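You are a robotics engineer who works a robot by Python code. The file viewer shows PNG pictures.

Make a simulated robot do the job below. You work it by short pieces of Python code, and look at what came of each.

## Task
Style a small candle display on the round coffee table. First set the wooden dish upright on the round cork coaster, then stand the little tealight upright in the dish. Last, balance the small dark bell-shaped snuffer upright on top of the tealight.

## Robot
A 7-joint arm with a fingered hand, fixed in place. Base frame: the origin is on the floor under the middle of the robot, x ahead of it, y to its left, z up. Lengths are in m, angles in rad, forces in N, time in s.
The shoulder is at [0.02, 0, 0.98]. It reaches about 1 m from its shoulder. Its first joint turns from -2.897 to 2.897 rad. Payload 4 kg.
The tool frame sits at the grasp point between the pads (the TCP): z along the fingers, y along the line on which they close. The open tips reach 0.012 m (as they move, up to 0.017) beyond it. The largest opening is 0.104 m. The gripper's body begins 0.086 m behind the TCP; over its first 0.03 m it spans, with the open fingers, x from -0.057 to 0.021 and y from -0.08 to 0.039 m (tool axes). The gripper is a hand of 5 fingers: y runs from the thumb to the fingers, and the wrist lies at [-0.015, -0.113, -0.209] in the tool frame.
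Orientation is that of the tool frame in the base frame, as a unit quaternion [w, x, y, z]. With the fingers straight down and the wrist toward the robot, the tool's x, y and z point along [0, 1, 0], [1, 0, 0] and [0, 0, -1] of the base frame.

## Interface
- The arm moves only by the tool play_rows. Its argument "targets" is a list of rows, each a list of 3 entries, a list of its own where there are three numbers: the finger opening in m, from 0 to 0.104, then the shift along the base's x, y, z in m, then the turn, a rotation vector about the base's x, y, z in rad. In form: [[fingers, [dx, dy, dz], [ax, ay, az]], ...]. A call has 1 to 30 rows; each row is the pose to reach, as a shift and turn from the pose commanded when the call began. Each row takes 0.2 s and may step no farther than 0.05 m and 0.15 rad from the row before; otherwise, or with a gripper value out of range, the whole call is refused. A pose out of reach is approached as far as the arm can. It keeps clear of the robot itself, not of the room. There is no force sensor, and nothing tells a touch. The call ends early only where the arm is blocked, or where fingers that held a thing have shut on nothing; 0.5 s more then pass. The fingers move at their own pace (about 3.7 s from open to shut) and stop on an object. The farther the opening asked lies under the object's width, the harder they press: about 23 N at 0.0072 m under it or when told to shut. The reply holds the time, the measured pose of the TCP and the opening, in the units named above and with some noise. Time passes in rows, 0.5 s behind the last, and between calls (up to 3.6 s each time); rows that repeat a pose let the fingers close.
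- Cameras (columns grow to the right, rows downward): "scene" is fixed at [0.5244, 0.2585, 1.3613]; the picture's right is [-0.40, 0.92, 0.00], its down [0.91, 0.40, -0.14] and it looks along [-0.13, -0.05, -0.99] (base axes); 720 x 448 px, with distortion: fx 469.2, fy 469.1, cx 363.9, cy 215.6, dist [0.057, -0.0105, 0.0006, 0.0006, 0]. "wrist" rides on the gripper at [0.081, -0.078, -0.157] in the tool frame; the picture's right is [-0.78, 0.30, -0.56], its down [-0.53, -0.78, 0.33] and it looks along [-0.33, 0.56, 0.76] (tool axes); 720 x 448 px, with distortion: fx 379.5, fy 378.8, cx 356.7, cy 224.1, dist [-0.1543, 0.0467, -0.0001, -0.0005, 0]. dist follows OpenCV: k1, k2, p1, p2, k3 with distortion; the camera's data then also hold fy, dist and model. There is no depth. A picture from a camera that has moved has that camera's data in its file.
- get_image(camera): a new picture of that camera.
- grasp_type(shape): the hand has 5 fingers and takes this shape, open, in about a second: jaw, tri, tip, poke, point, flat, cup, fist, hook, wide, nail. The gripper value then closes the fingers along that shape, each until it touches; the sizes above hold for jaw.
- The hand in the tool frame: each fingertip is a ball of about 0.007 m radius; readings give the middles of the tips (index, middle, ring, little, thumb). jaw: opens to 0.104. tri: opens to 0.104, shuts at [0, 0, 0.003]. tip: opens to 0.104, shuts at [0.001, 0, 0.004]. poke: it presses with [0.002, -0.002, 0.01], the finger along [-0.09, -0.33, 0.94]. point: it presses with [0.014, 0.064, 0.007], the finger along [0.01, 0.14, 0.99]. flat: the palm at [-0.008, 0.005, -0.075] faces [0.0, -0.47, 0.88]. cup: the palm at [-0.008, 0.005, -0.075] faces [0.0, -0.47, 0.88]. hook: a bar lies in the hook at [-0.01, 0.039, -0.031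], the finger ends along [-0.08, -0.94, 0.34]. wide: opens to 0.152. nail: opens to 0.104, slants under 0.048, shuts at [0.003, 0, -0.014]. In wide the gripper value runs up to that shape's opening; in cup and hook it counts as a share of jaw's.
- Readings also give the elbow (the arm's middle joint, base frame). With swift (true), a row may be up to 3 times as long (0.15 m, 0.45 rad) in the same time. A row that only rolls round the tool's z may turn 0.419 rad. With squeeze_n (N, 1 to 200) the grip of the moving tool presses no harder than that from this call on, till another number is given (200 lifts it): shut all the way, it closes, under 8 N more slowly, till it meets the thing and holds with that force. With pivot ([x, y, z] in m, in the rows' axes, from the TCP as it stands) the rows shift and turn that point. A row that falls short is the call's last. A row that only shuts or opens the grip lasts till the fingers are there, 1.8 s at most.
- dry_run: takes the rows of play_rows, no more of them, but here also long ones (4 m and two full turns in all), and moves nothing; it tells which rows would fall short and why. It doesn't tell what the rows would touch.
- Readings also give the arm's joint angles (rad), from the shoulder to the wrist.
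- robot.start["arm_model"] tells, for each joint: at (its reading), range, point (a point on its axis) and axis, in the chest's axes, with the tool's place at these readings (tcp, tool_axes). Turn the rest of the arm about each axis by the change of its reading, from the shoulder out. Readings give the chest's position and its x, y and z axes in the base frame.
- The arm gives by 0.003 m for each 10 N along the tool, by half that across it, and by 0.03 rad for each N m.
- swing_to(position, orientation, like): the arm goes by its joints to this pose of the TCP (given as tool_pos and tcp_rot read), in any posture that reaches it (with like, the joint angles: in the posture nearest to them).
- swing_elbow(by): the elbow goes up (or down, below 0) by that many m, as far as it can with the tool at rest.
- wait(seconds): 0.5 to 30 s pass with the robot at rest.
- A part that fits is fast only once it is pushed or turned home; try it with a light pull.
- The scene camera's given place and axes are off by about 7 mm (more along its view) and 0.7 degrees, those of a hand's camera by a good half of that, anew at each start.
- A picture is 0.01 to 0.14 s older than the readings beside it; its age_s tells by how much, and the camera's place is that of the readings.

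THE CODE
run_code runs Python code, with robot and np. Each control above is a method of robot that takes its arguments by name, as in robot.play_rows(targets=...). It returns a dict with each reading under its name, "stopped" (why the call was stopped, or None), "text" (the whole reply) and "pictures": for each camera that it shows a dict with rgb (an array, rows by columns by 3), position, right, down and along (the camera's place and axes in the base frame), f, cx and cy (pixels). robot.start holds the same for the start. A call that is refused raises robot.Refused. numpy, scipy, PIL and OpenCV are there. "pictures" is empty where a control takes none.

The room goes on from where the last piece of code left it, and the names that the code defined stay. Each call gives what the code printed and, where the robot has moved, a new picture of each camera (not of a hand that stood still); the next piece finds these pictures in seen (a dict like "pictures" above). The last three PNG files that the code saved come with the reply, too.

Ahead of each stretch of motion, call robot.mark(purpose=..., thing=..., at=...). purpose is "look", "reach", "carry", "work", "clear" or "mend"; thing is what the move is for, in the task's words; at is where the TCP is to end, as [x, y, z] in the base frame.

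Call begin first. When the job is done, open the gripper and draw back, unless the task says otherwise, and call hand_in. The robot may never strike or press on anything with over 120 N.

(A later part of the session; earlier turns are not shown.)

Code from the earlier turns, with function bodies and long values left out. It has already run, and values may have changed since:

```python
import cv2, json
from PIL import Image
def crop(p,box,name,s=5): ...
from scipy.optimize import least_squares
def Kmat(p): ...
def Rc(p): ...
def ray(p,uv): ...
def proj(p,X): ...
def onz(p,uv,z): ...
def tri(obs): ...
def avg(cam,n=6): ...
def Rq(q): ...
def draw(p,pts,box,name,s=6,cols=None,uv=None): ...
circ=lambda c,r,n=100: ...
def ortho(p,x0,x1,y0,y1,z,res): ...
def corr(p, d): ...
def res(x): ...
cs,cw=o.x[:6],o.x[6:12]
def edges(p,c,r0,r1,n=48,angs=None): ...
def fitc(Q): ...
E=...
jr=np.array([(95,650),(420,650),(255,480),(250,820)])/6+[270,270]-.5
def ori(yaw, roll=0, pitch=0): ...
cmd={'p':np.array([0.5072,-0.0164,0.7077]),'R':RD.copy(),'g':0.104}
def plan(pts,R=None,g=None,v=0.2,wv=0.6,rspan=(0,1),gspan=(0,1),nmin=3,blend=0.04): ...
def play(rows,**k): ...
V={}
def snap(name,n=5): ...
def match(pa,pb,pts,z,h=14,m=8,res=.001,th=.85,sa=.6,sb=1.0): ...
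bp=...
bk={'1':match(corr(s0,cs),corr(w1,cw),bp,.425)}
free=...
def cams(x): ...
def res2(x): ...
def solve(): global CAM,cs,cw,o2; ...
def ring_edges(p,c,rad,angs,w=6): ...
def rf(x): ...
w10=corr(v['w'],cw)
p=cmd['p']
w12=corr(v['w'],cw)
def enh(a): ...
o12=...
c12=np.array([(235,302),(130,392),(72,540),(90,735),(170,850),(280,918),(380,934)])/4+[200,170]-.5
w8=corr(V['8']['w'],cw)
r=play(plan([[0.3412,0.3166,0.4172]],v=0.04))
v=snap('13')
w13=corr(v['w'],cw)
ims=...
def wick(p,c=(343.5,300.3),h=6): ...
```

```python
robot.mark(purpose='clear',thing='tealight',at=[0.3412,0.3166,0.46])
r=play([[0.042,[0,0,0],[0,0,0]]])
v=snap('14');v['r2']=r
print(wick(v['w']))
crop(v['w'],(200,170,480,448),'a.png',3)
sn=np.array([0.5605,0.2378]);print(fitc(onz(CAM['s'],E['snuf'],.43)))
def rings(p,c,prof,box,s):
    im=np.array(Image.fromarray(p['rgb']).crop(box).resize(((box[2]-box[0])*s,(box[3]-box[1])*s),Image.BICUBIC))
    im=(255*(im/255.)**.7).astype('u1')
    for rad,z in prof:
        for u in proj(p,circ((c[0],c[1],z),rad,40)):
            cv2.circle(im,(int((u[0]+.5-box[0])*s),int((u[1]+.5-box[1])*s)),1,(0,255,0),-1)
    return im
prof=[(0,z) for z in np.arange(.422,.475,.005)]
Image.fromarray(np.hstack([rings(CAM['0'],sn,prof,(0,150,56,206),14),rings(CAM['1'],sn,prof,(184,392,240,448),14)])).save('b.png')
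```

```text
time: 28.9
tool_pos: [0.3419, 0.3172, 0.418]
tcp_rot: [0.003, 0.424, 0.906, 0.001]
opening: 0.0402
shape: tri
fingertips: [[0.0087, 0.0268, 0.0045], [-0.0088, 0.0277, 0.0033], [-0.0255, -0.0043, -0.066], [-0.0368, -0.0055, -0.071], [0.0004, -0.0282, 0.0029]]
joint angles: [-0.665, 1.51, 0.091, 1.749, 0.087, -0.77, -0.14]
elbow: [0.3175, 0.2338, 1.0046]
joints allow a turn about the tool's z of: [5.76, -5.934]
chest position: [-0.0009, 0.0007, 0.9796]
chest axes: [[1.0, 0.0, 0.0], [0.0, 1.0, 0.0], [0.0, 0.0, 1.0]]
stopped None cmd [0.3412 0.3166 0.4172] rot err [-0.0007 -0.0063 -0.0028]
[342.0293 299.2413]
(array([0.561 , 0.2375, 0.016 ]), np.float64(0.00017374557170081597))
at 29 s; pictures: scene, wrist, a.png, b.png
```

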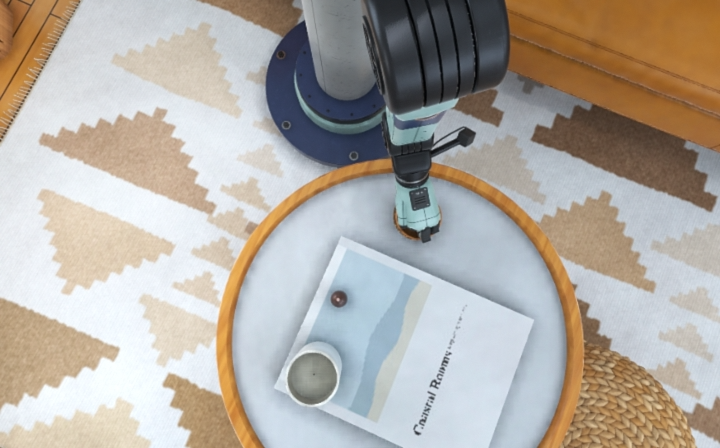

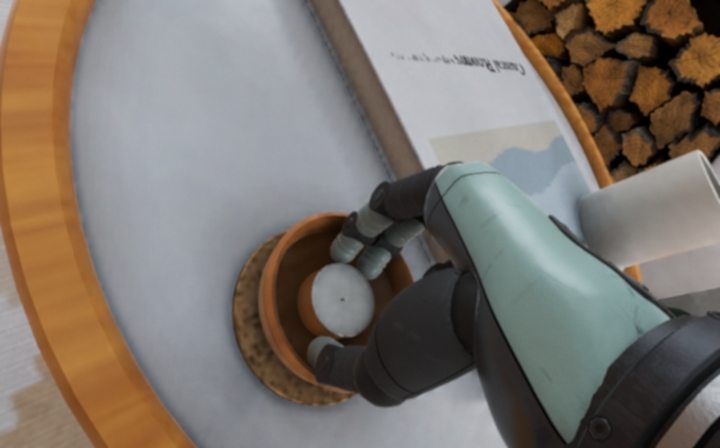

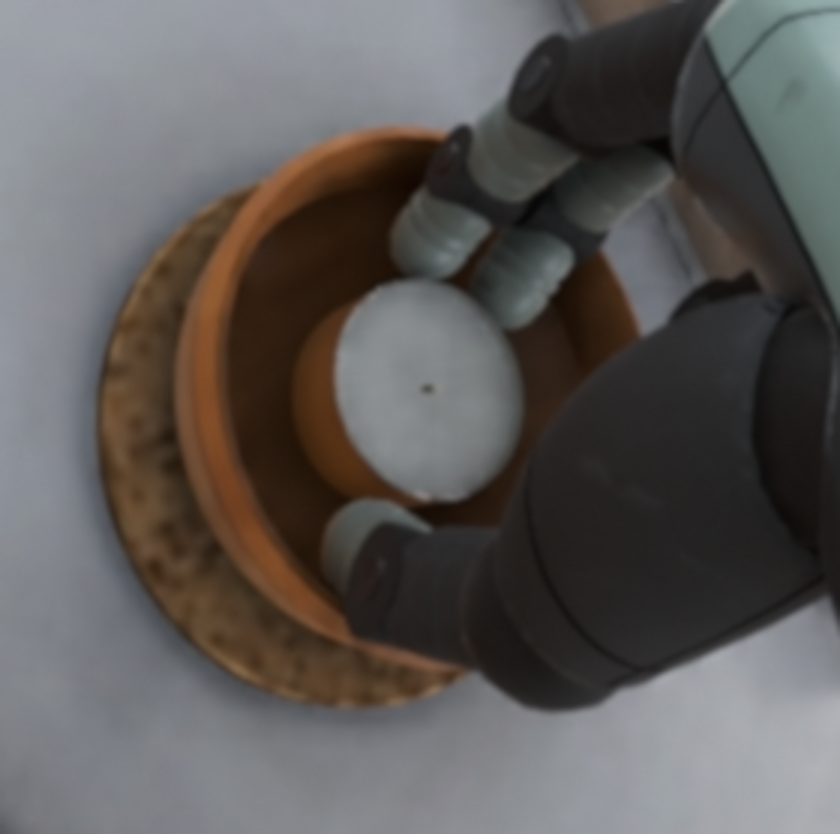

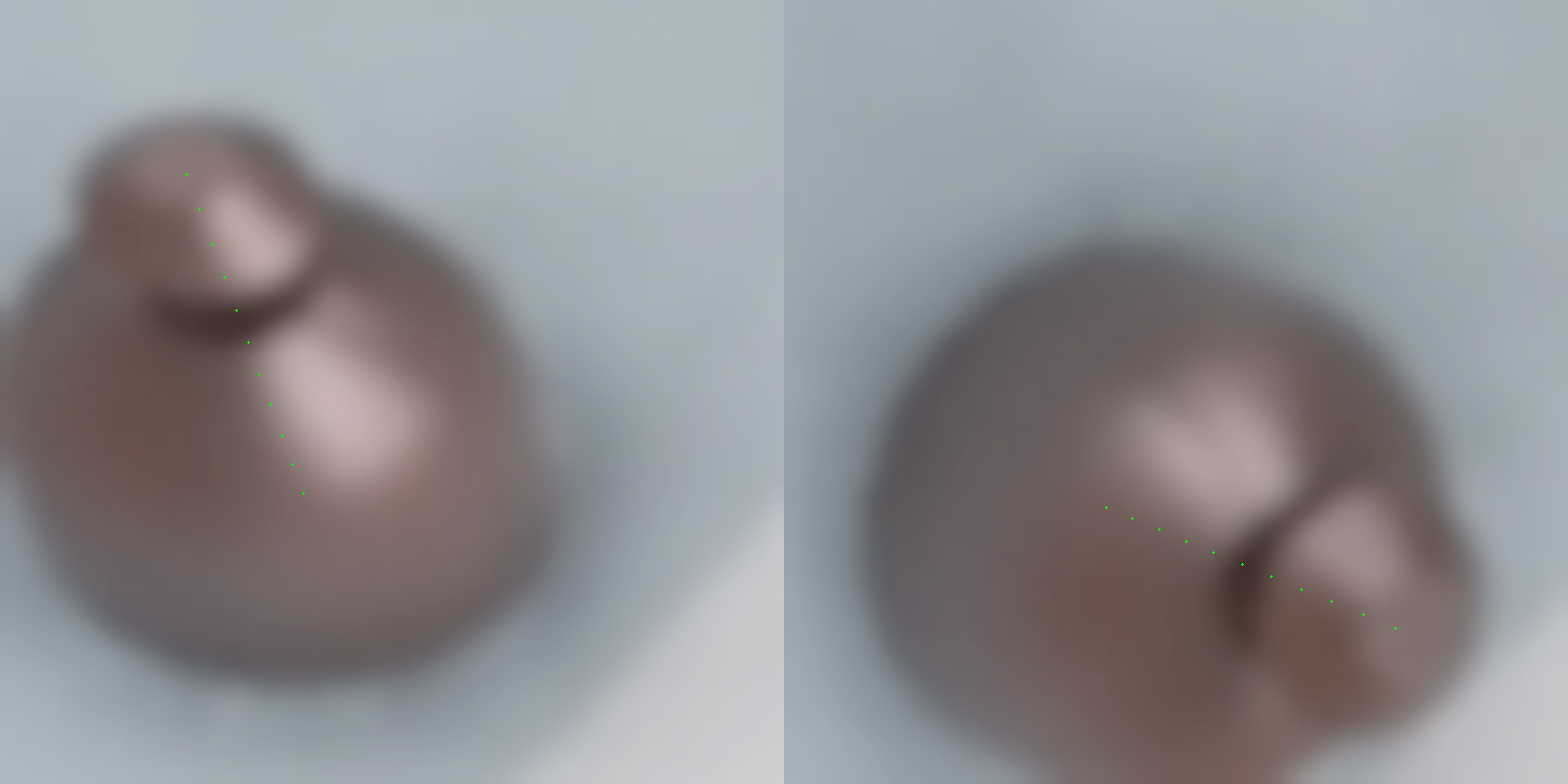

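```python
robot.mark(purpose='reach',thing='snuffer',at=[0.561,0.2375,0.437])
p=cmd['p']
rows=plan([[p[0],p[1],0.515],[0.561,0.2375,0.515],[0.561,0.2375,0.485]],g=0.050,gspan=(.25,.7),v=0.16,blend=.045)
print(np.array([x[1] for x in rows[:6]]))
print(robot.dry_run(targets=rows)['text'])
r=play(rows)
v=snap('15');v['r2']=r
w15=corr(v['w'],cw)
Image.fromarray(rings(w15,(.561,.2375),[(.016,.422)]+prof,(260,250,380,360),8)).save('a.png')
crop(v['s'],(370,170,470,260),'b.png',8)
```

```text
[[ 0.      0.      0.0038]
 [ 0.      0.      0.0144]
 [ 0.      0.      0.031 ]
 [ 0.      0.      0.0524]
 [ 0.0044 -0.0016  0.0772]
 [ 0.0241 -0.0087  0.0951]]
every row is in reach
fingertips at the last pose, as now bent (base frame): [[0.576, 0.262, 0.481], [0.587, 0.248, 0.482], [0.574, 0.216, 0.551], [0.58, 0.205, 0.556], [0.539, 0.22, 0.482]]
time: 32.5
tool_pos: [0.5613, 0.2372, 0.485]
tcp_rot: [0.003, 0.424, 0.906, 0.0]
opening: 0.0489
shape: tri
fingertips: [[0.0091, 0.032, 0.0038], [-0.0095, 0.0315, 0.0042], [-0.0247, -0.0073, -0.0551], [-0.037, -0.0095, -0.0622], [-0.0003, -0.0336, 0.0026]]
joint angles: [-0.173, 1.381, 0.188, 1.466, -0.447, -0.3, -0.075]
elbow: [0.3904, 0.063, 1.0544]
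joints allow a turn about the tool's z of: [3.316, -2.618]
chest position: [-0.0009, 0.0007, 0.9796]
chest axes: [[1.0, 0.0, 0.0], [0.0, 1.0, 0.0], [0.0, 0.0, 1.0]]
stopped None cmd [0.561  0.2375 0.485 ] rot err [-0.0025 -0.0054 -0.0028]
at 33 s; pictures: scene, wrist, a.png, b.png
```

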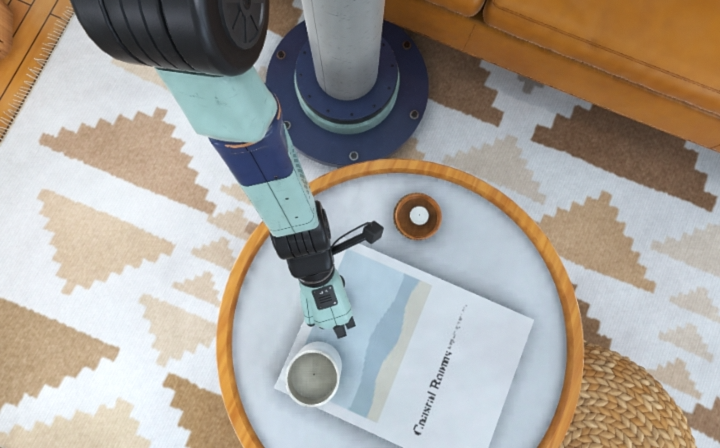

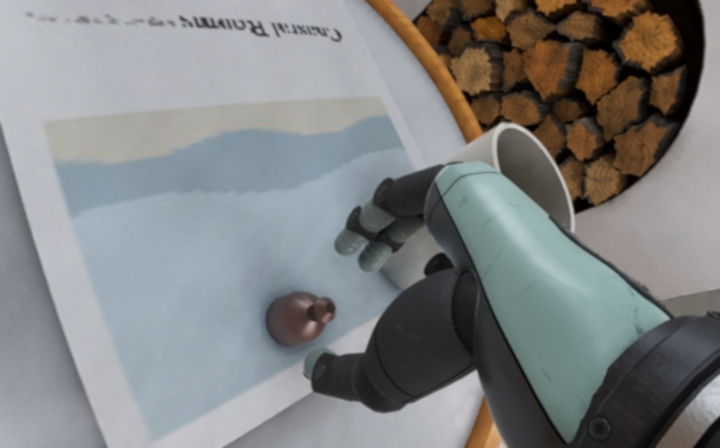

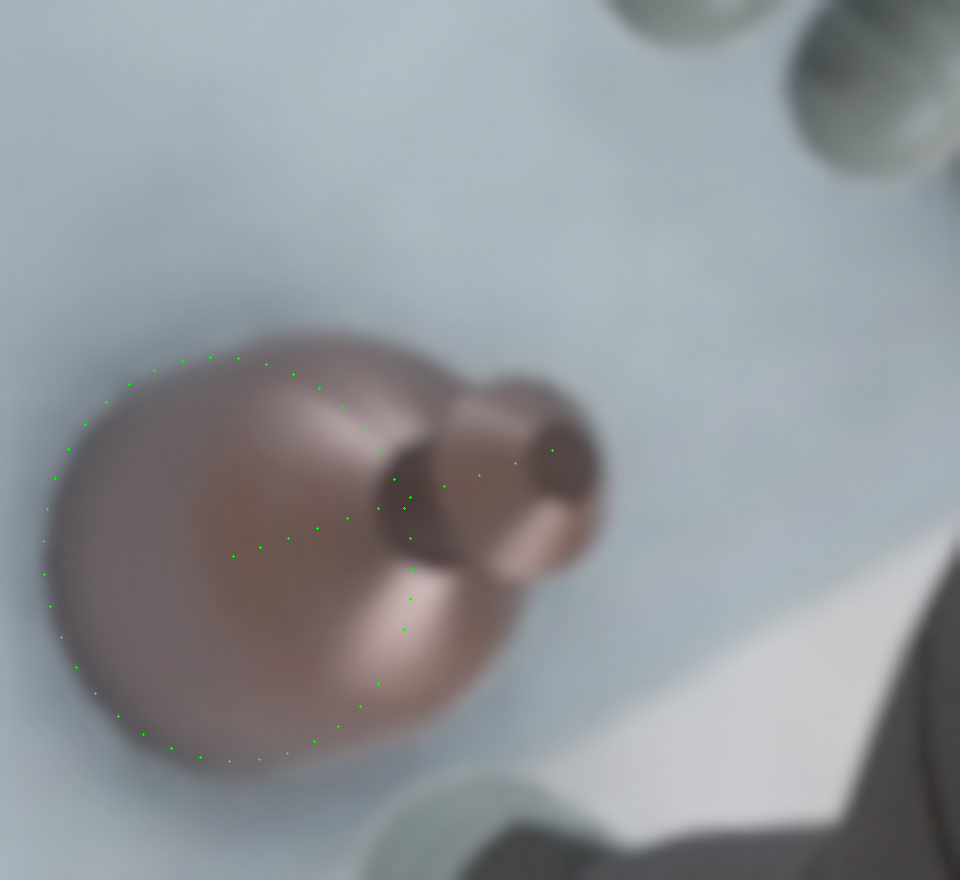

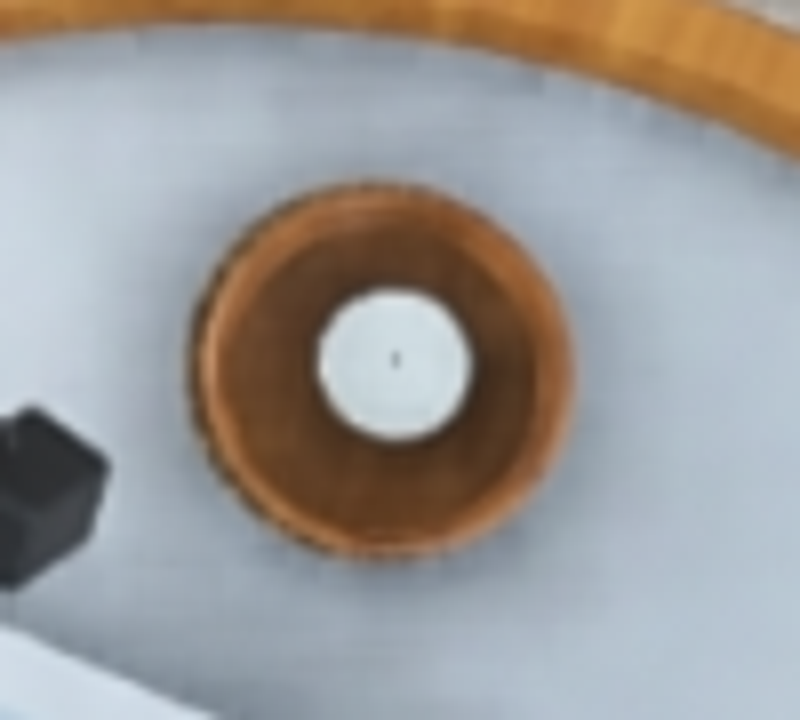

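```python
sil=np.array([(47,550),(60,470),(100,410),(160,370),(230,348),(310,330),(390,342),(460,378),(62,640),(110,715),(170,760),(235,775),(320,762),(400,735),(470,690),(520,620)])/8+[260,250]-.5
def maxr(p,c,z,sil):
    Q=onz(p,sil,z);d=np.hypot(*(Q[:,:2]-c).T);return d[:8].min(),d[8:].min()
for z in np.arange(.422,.456,.004):print(round(z,3),np.round(maxr(w15,np.array([.561,.2375]),z,sil),4))
print(fitc(onz(w15,sil[[0,1,2,3,8,9,10,11]],.4225)))
jr15=np.array([(503,122),(494,145),(530,133),(560,172),(574,215)])
for z in(.535,.54,.545):print(z,fitc(onz(w15,jr15,z))[0],fitc(onz(CAM['s'],jr,z))[0])
print((np.array([.69,.2525,0])-cmd['p'])@cmd['R'])
crop(V['15']['s'],(270,270,390,420),'a.png',6)
s15=corr(V['15']['s'],cs)
Et=edges(s15,(418.9,215),7,12);print(fitc(onz(s15,Et,.416)),fitc(onz(CAM['s'],E['tea'],.405)))
```

```text
0.422 [0.0157 0.016 ]
0.426 [0.0159 0.0172]
0.43 [0.0155 0.017 ]
0.434 [0.0152 0.0171]
0.438 [0.015  0.0165]
0.442 [0.0141 0.0159]
0.446 [0.0128 0.0143]
0.45 [0.0108 0.0128]
0.454 [0.0091 0.0115]
(array([0.5614, 0.2368, 0.0167]), np.float64(9.955811702516259e-05))
0.535 [0.7146 0.251  0.0484] [0.6918 0.2526 0.045 ]
0.54 [0.7027 0.2509 0.0463] [0.6908 0.2526 0.0447]
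0.545 [0.6908 0.2509 0.0441] [0.6898 0.2526 0.0445]
[-0.0714  0.1085  0.485 ]
(array([0.3442, 0.318 , 0.019 ]), np.float64(0.00022966100151376907)) (array([0.3406, 0.4546, 0.0182]), np.float64(0.00027926755108246285))
at 33 s; pictures: a.png
```

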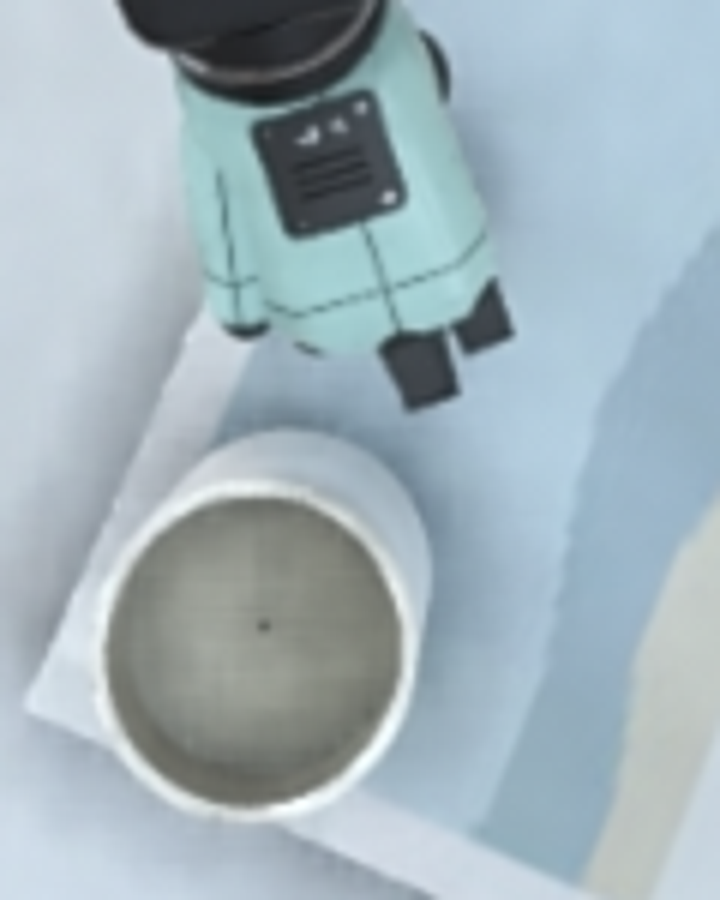

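```python
robot.mark(purpose='reach',thing='snuffer',at=[0.5607,0.2369,0.438])
r=play(plan([[0.5607,0.2369,0.438]],v=0.07))
v=snap('16');v['r2']=r
w16=corr(v['w'],cw)
Image.fromarray(rings(w16,(.561,.237),[(.016,.422)]+prof,(280,210,420,400),5)).save('a.png')
```

```text
time: 34.1
tool_pos: [0.5602, 0.237, 0.4376]
tcp_rot: [0.003, 0.424, 0.906, 0.0]
opening: 0.0489
shape: tri
fingertips: [[0.0091, 0.032, 0.0038], [-0.0095, 0.0315, 0.0042], [-0.0247, -0.0073, -0.0551], [-0.037, -0.0095, -0.0622], [-0.0003, -0.0336, 0.0026]]
joint angles: [-0.18, 1.501, 0.185, 1.365, -0.456, -0.319, -0.082]
elbow: [0.3912, 0.0679, 1.0056]
joints allow a turn about the tool's z of: [0.873, -0.175]
chest position: [-0.0009, 0.0007, 0.9796]
chest axes: [[1.0, 0.0, 0.0], [0.0, 1.0, 0.0], [0.0, 0.0, 1.0]]
stopped None cmd [0.5607 0.2369 0.438 ] rot err [-0.0025 -0.0054 -0.0028]
at 34 s; pictures: scene, wrist, a.png
```

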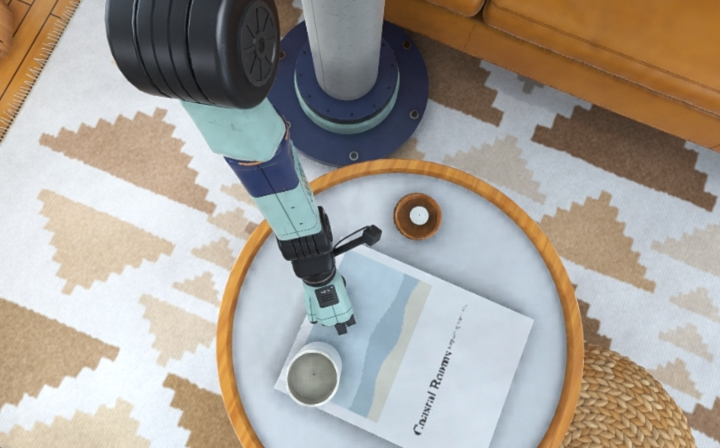

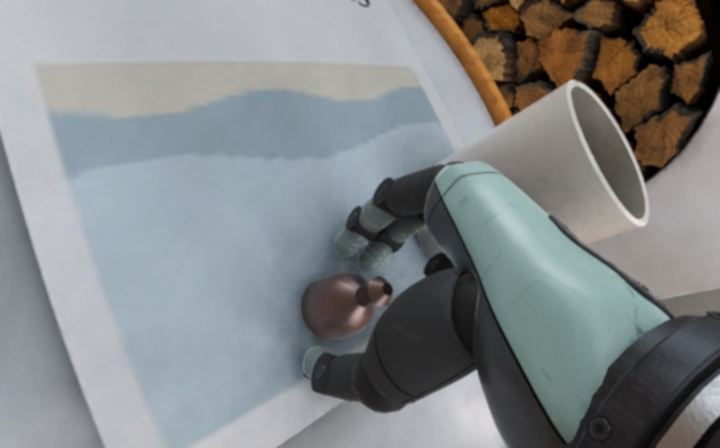

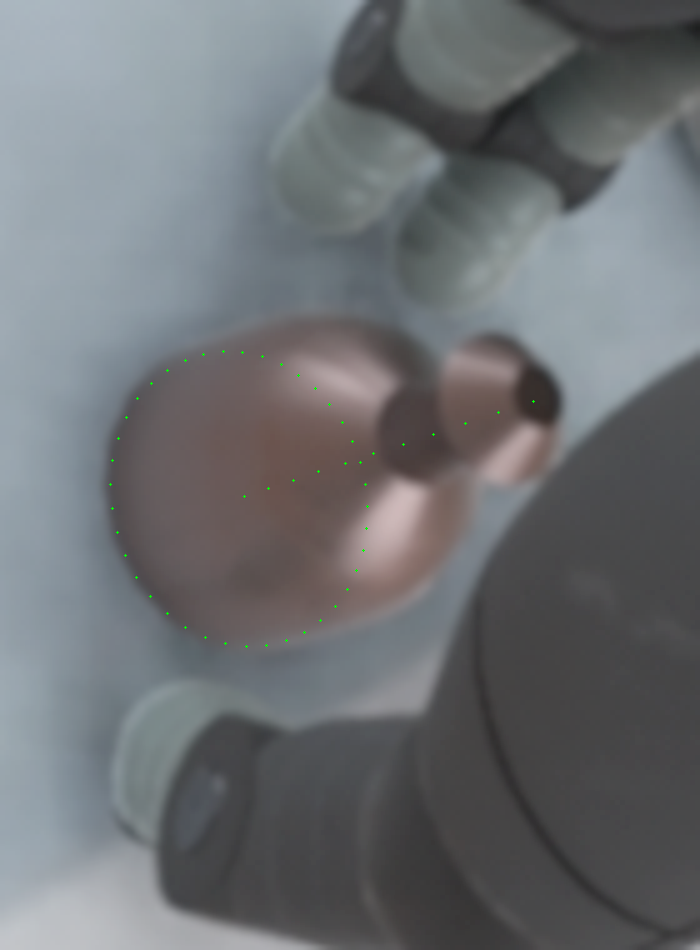

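```python
r=play([[0.021,[0,0,0],[0,0,0]]],squeeze_n=6)
v=snap('17');v['r2']=r
w17=corr(v['w'],cw)
Image.fromarray(rings(w17,(.561,.237),[(.016,.422)]+prof,(280,210,420,400),5)).save('a.png')
```

```text
time: 35.5
tool_pos: [0.5604, 0.237, 0.4379]
tcp_rot: [0.003, 0.424, 0.906, 0.001]
opening: 0.0247
shape: tri
fingertips: [[0.0083, 0.0181, 0.0052], [-0.0083, 0.0186, 0.0037], [-0.0245, -0.0074, -0.0611], [-0.0356, -0.0074, -0.0663], [0.0004, -0.0217, 0.0028]]
joint angles: [-0.18, 1.501, 0.183, 1.365, -0.456, -0.319, -0.082]
elbow: [0.3941, 0.0684, 1.0075]
joints allow a turn about the tool's z of: [0.873, -0.175]
chest position: [-0.0009, 0.0007, 0.9796]
chest axes: [[1.0, 0.0, 0.0], [0.0, 1.0, 0.0], [0.0, 0.0, 1.0]]
stopped None cmd [0.5607 0.2369 0.438 ] rot err [-0.0007 -0.0063 -0.0028]
at 36 s; pictures: scene, wrist, a.png
```

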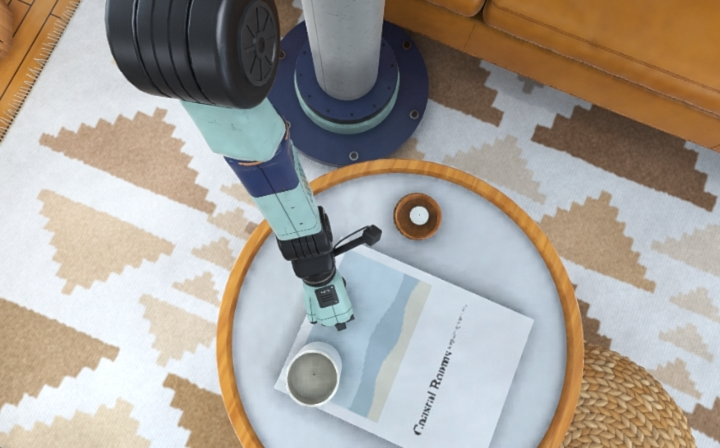

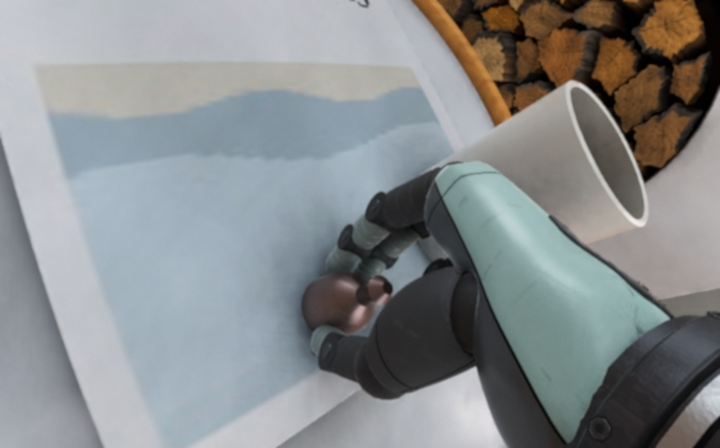

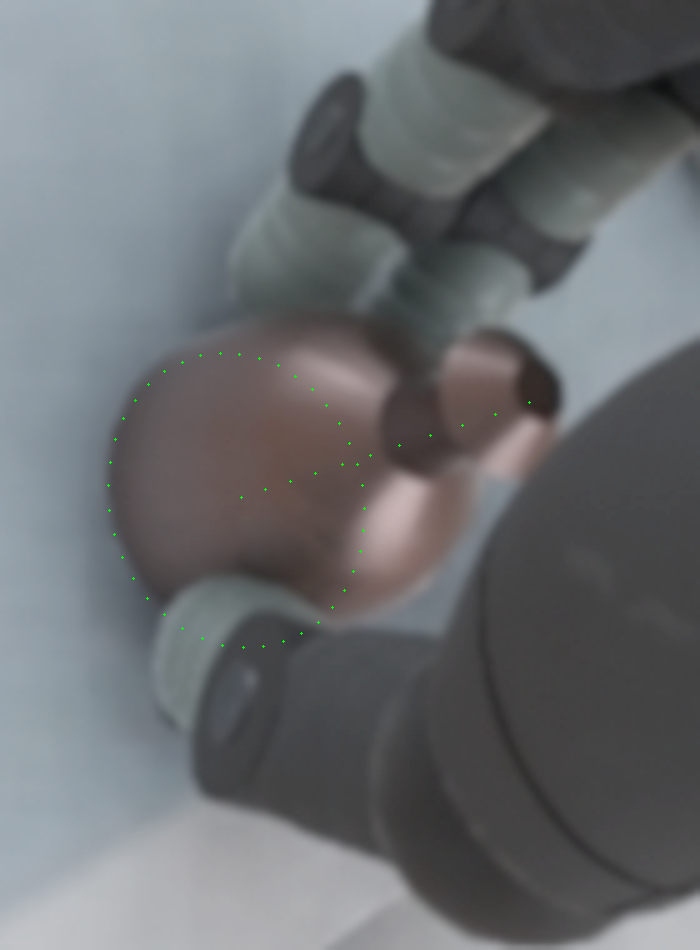

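```python
robot.mark(purpose='carry',thing='snuffer',at=[0.343,0.3185,0.432])
p=cmd['p']
r=play(plan([[p[0],p[1],0.495],[0.343,0.3185,0.495],[0.343,0.3185,0.472]],v=0.16,blend=.035))
v=snap('18');v['r2']=r
w18=corr(v['w'],cw)
Image.fromarray(rings(w18,(.3442,.3185),[(.019,.416),(0,.416)],(230,230,410,390),6)).save('a.png')
w14=corr(V['14']['w'],cw)
Image.fromarray(rings(w14,(.3442,.3185),[(.019,.416),(0,.416)],(280,245,400,355),8)).save('b.png')
```

```text
time: 38.8
tool_pos: [0.3411, 0.3203, 0.4717]
tcp_rot: [0.003, 0.424, 0.906, 0.001]
opening: 0.0258
shape: tri
fingertips: [[0.0083, 0.0181, 0.0052], [-0.0083, 0.0186, 0.0037], [-0.0257, -0.0049, -0.0652], [-0.0365, -0.0049, -0.0712], [0.0011, -0.0218, 0.0032]]
joint angles: [-0.66, 1.365, 0.101, 1.869, 0.106, -0.745, -0.154]
elbow: [0.3137, 0.2288, 1.0573]
joints allow a turn about the tool's z of: [5.76, -5.934]
chest position: [-0.0009, 0.0007, 0.9796]
chest axes: [[1.0, 0.0, 0.0], [0.0, 1.0, 0.0], [0.0, 0.0, 1.0]]
stopped None cmd [0.343  0.3185 0.472 ] rot err [-0.0007 -0.0063 -0.0028]
at 39 s; pictures: scene, wrist, a.png, b.png
```

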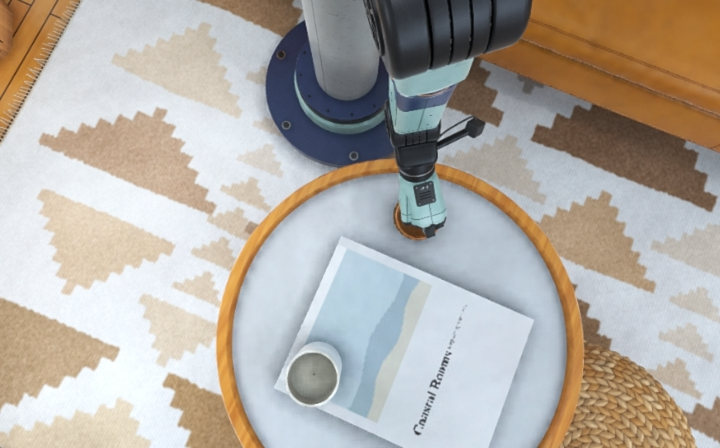

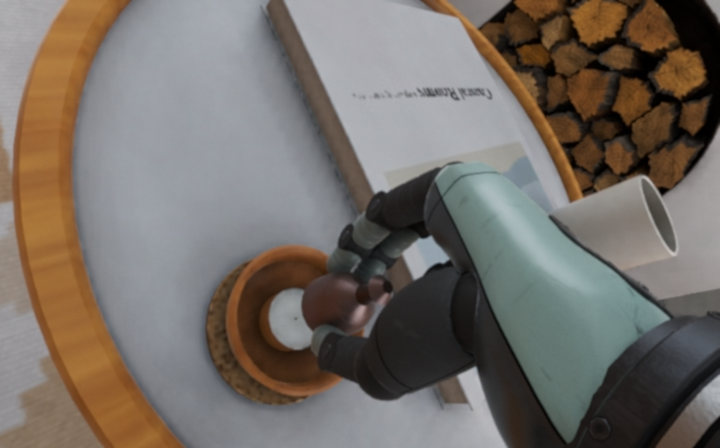

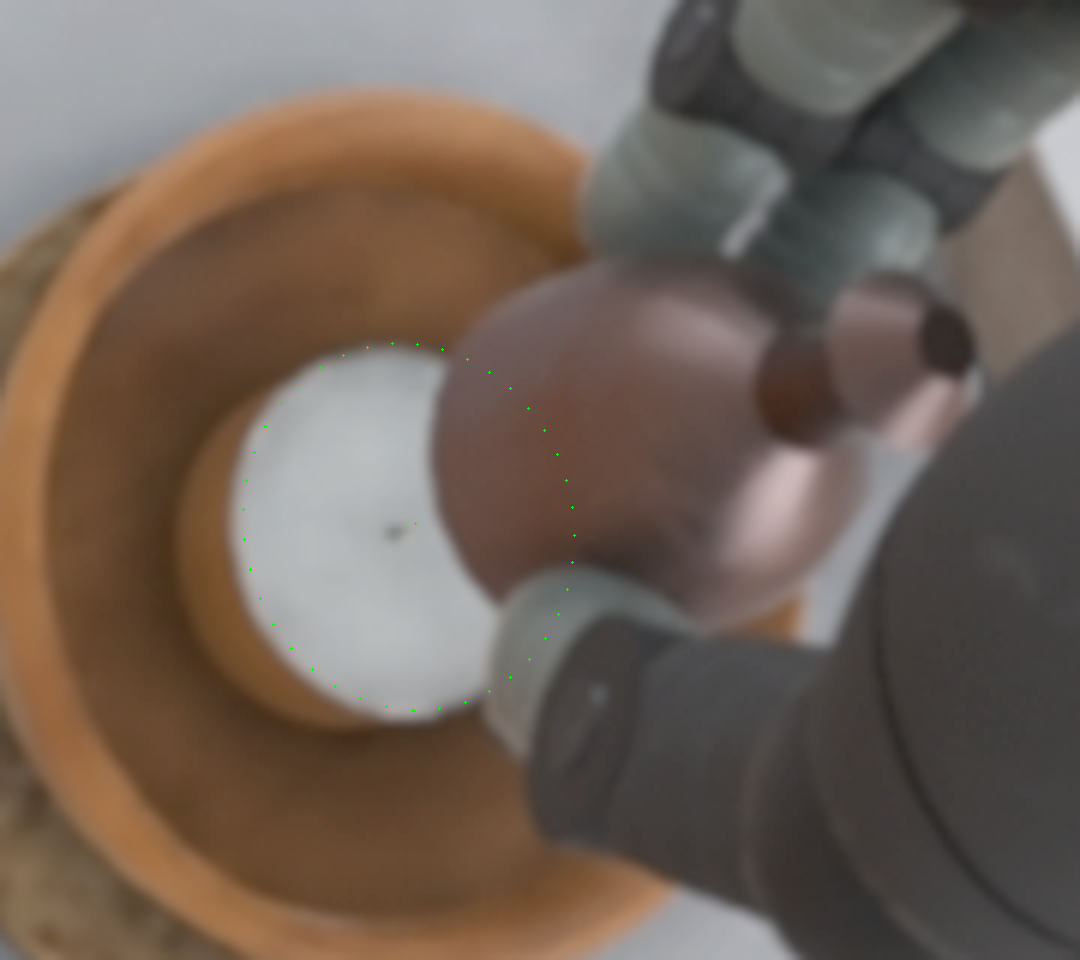

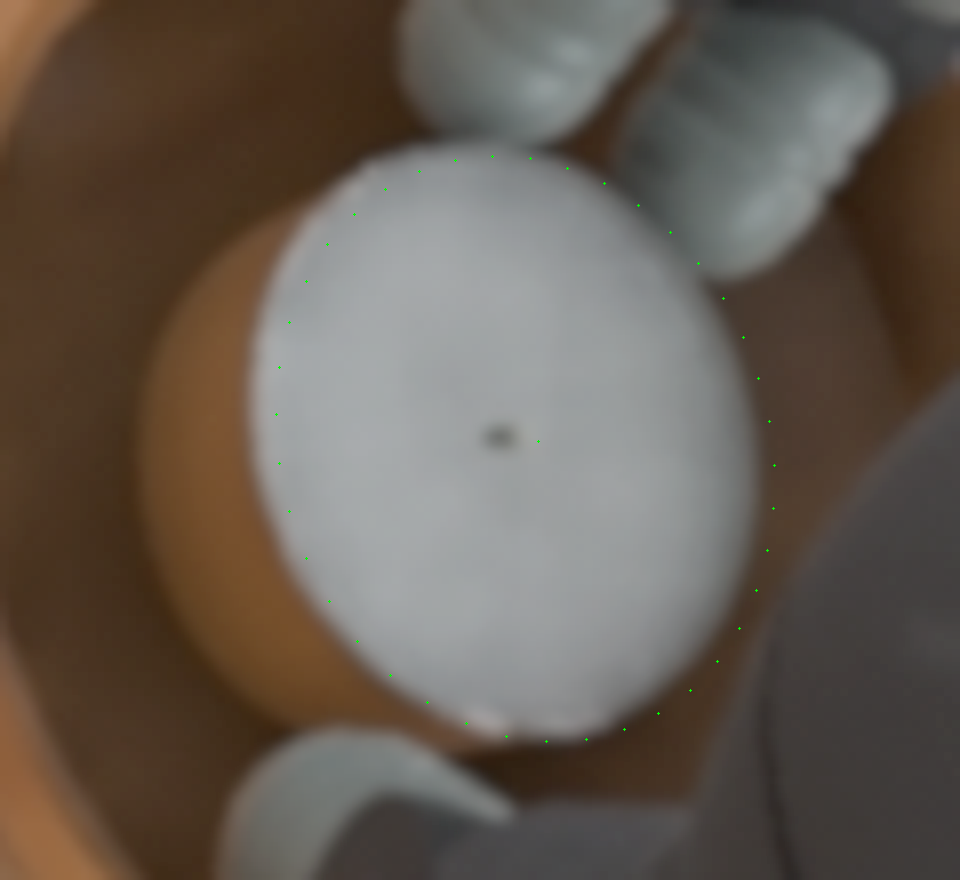

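```python
angs=np.r_[np.arange(-100,-5,8),np.arange(85,190,8)]
EE={}
for n,W,c in(('13',w13,(.342,.317,.4185)),('14',w14,(.3442,.319,.414)),('18',w18,(.3442,.3185,.414))):
    an=angs if n!='18' else np.arange(70,230,8)
    if n!='18': an=np.r_[np.arange(-95,-5,8),np.arange(85,185,8)]
    e=ring_edges(W,c,.019,an,w=3);EE[n]=e
    for z in(.411,.413,.415,.417,.419,.421):
        f,sd=fitc(onz(W,e,z));print(n,z,np.round(f*1000,2),round(sd*1000,2))
w18w=wick(V['18']['w'],(295.3,318.2),4);print(w18w)
sw=(370+396/8-.5,170+360/8-.5)
print(tri([(w14,wick(V['14']['w'])),(w18,w18w)]),tri([(w14,wick(V['14']['w'])),(s15,sw)]),tri([(w18,w18w),(s15,sw)]))
print('same at pick',tri([(w10,wick(V['10']['w'])),(CAM['s'],free[-1]['s'])]))
ims=[np.array(Image.fromarray(V[n]['w']['rgb']).crop((290,260,400,350)).resize((550,450),Image.BICUBIC)) for n in('16','17','18')]
Image.fromarray(np.hstack(ims)).save('a.png')
```

```text
13 0.411 [346.74 317.59  19.82] 0.1
13 0.413 [345.36 317.76  19.58] 0.1
13 0.415 [343.98 317.92  19.35] 0.1
13 0.417 [342.6  318.09  19.11] 0.1
13 0.419 [341.22 318.25  18.87] 0.1
13 0.421 [339.84 318.42  18.63] 0.1
14 0.411 [346.41 319.49  19.65] 0.11
14 0.413 [345.04 319.63  19.41] 0.11
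14 0.415 [343.66 319.77  19.18] 0.11
14 0.417 [342.28 319.92  18.94] 0.11
14 0.419 [340.91 320.06  18.71] 0.11
14 0.421 [339.53 320.2   18.47] 0.11
18 0.411 [345.24 318.44  19.24] 0.15
18 0.413 [344.22 318.56  19.06] 0.15
18 0.415 [343.2  318.68  18.89] 0.15
18 0.417 [342.18 318.8   18.72] 0.14
18 0.419 [341.16 318.92  18.54] 0.14
18 0.421 [340.14 319.04  18.37] 0.14
[295.367  318.2225]
(array([0.3419, 0.3192, 0.4155]), [0.0006191056138561337, 0.0006191056138561764]) (array([0.3427, 0.3188, 0.4142]), [0.0008642650645598745, 0.0008642650645598788]) (array([0.3426, 0.3182, 0.414 ]), [0.0002370612643394581, 0.00023706126433953417])
same at pick (array([0.3397, 0.4547, 0.406 ]), [0.0003499812901651514, 0.0003499812901650842])
at 39 s; pictures: a.png
```

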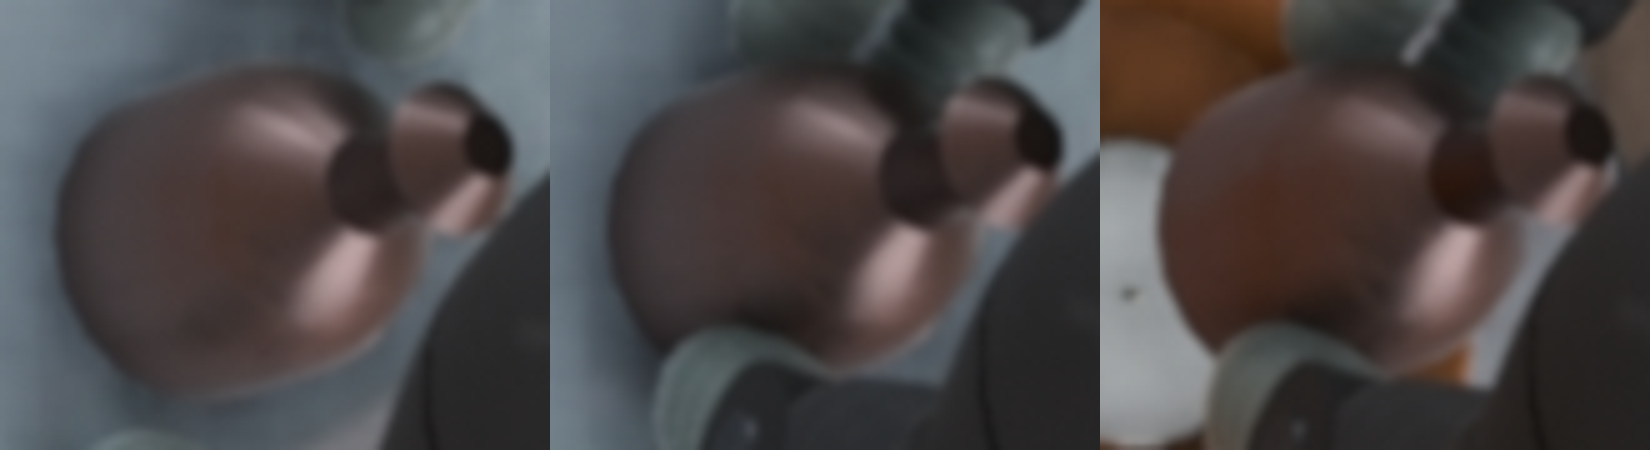

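```python
robot.mark(purpose='carry',thing='snuffer',at=[0.3425,0.3187,0.430])
r=play(plan([[0.3425,0.3187,0.438]],v=0.055))
v=snap('19');v['r2']=r
w19=corr(v['w'],cw)
e=ring_edges(w19,(.3433,.3192,.4155),.019,np.arange(90,190,6),w=3)
for z in(.413,.415,.417,.419):
    Q=onz(w19,e,z);f=least_squares(lambda c:np.hypot(*(Q[:,:2]-c).T)-.019,[.343,.319]).x;print(z,f)
cs_=np.array(r['tool_pos'])+[.001,.0003,-.0156];print(cs_)
Image.fromarray(rings(w19,(.3433,.3192),[(.019,.4155),(.016,cs_[2])],(270,240,410,370),7)).save('a.png')
```

```text
time: 40.2
tool_pos: [0.3438, 0.3194, 0.4374]
tcp_rot: [0.003, 0.424, 0.906, 0.001]
opening: 0.0258
shape: tri
fingertips: [[0.0083, 0.0181, 0.0052], [-0.0083, 0.0186, 0.0037], [-0.0257, -0.0049, -0.0652], [-0.0365, -0.0049, -0.0712], [0.0011, -0.0218, 0.0032]]
joint angles: [-0.656, 1.457, 0.098, 1.791, 0.093, -0.757, -0.15]
elbow: [0.3196, 0.2333, 1.0218]
joints allow a turn about the tool's z of: [5.76, -5.934]
chest position: [-0.0009, 0.0007, 0.9796]
chest axes: [[1.0, 0.0, 0.0], [0.0, 1.0, 0.0], [0.0, 0.0, 1.0]]
stopped None cmd [0.3425 0.3187 0.438 ] rot err [-0.0007 -0.0063 -0.0028]
0.413 [0.3456 0.3195]
0.415 [0.3445 0.3195]
0.417 [0.3435 0.3195]
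0.419 [0.3425 0.3195]
[0.3448 0.3197 0.4218]
at 40 s; pictures: scene, wrist, a.png
```

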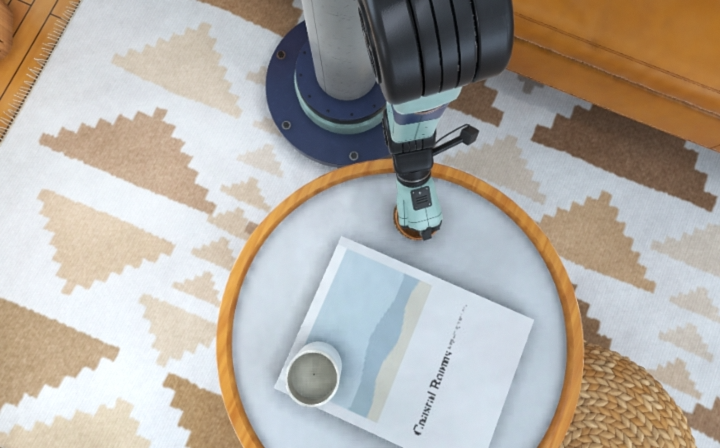

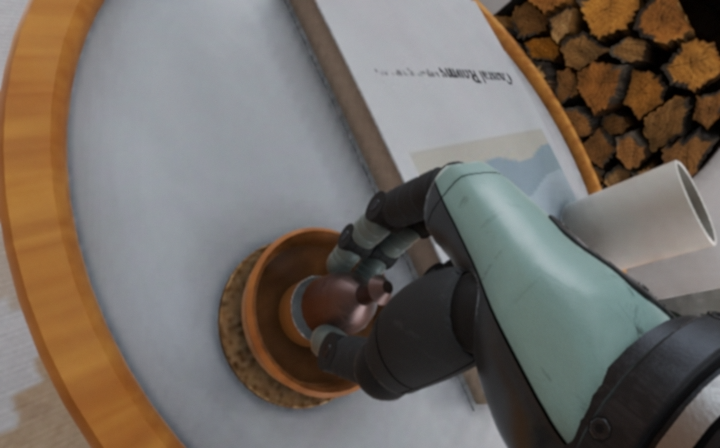

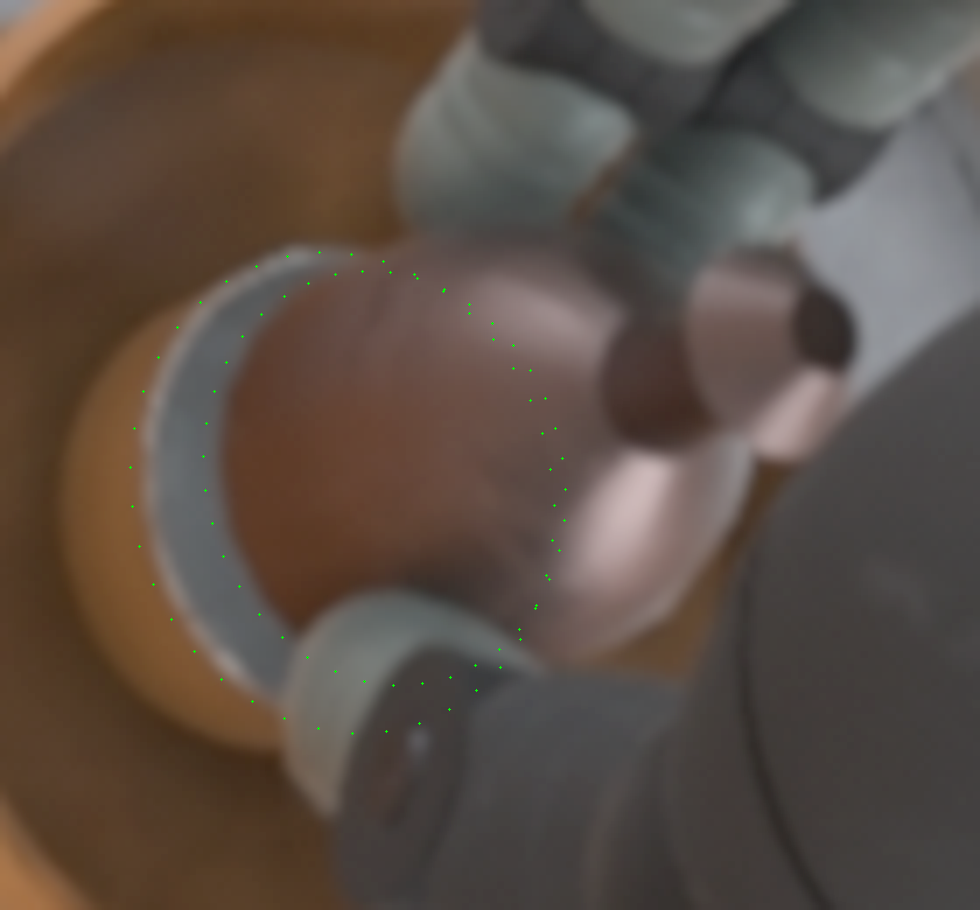

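```python
r=play(plan([[0.3420,0.3186,0.430]],v=0.02))
v=snap('20');v['r2']=r
w20=corr(v['w'],cw)
ims=[np.array(Image.fromarray((255*(V[n]['w']['rgb']/255.)**.7).astype('u1')).crop((275,255,400,360)).resize((750,630),Image.BICUBIC)) for n in('19','20')]
Image.fromarray(np.hstack(ims)).save('a.png')
def shift(a,b,box,m=5):
    T=V[a]['w']['rgb'][box[1]:box[3],box[0]:box[2]].astype('f4');W=V[b]['w']['rgb'][box[1]-m:box[3]+m,box[0]-m:box[2]+m].astype('f4')
    r=cv2.matchTemplate(W,T,cv2.TM_CCOEFF_NORMED);j,i=np.unravel_index(r.argmax(),r.shape)
    di=.5*(r[j,i-1]-r[j,i+1])/(r[j,i-1]-2*r[j,i]+r[j,i+1]);dj=.5*(r[j-1,i]-r[j+1,i])/(r[j-1,i]-2*r[j,i]+r[j+1,i]);return round(i-m+di,2),round(j-m+dj,2)
for n in('18','19','20'):print(n,shift('17',n,(356,280,390,300)))
```

```text
time: 41.2
tool_pos: [0.3425, 0.3184, 0.4314]
tcp_rot: [0.003, 0.424, 0.906, 0.001]
opening: 0.0263
shape: tri
fingertips: [[0.0083, 0.0181, 0.0052], [-0.0083, 0.0186, 0.0037], [-0.0257, -0.0049, -0.0652], [-0.0365, -0.0049, -0.0712], [0.0, -0.0221, 0.0029]]
joint angles: [-0.66, 1.475, 0.098, 1.777, 0.094, -0.763, -0.15]
elbow: [0.3196, 0.2316, 1.0152]
joints allow a turn about the tool's z of: [5.76, -5.934]
chest position: [-0.0009, 0.0007, 0.9796]
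chest axes: [[1.0, 0.0, 0.0], [0.0, 1.0, 0.0], [0.0, 0.0, 1.0]]
stopped None cmd [0.342  0.3186 0.43  ] rot err [-0.0007 -0.0063 -0.0028]
18 (np.float64(0.34), np.float64(-0.59))
19 (np.float64(0.16), np.float64(-0.53))
20 (np.float64(0.98), np.float64(0.3))
at 41 s; pictures: scene, wrist, a.png
```

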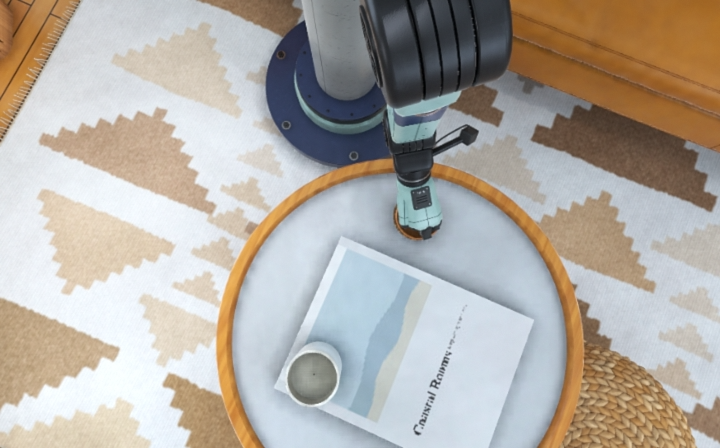

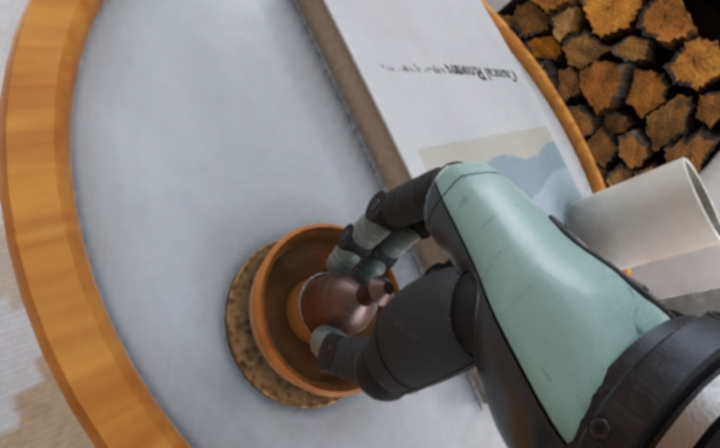

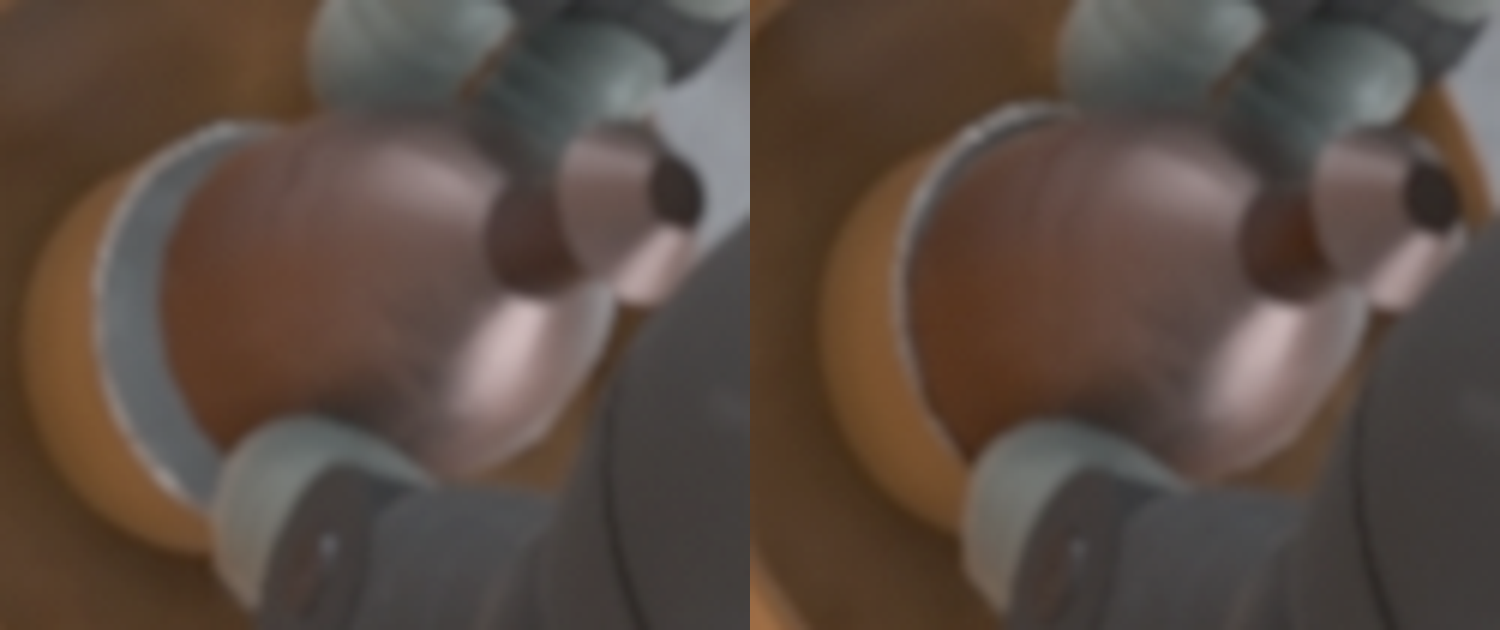

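```python
robot.mark(purpose='clear',thing='snuffer',at=[0.36,0.17,0.60])
r=play([[g,[0,0,0],[0,0,0]] for g in(0.028,0.034,0.046)])
v=snap('21');v['r2']=r
print(shift('17','21',(356,280,390,300)))
crop((255*(v['w']['rgb']/255.)**.7).astype('u1'),(210,200,430,420),'a.png',5)
```

```text
time: 43.0
tool_pos: [0.3415, 0.3179, 0.4309]
tcp_rot: [0.003, 0.424, 0.906, 0.001]
opening: 0.046
shape: tri
fingertips: [[0.009, 0.0301, 0.0044], [-0.0078, 0.0301, 0.0037], [-0.0248, -0.0071, -0.0563], [-0.0374, -0.0071, -0.0636], [0.0, -0.0317, 0.0028]]
joint angles: [-0.66, 1.478, 0.098, 1.773, 0.094, -0.763, -0.15]
elbow: [0.3187, 0.2326, 1.016]
joints allow a turn about the tool's z of: [5.76, -5.934]
chest position: [-0.0009, 0.0007, 0.9796]
chest axes: [[1.0, 0.0, 0.0], [0.0, 1.0, 0.0], [0.0, 0.0, 1.0]]
stopped None cmd [0.342  0.3186 0.43  ] rot err [-0.0007 -0.0063 -0.0028]
(np.float64(3.07), np.float64(-0.13))
at 43 s; pictures: scene, wrist, a.png
```

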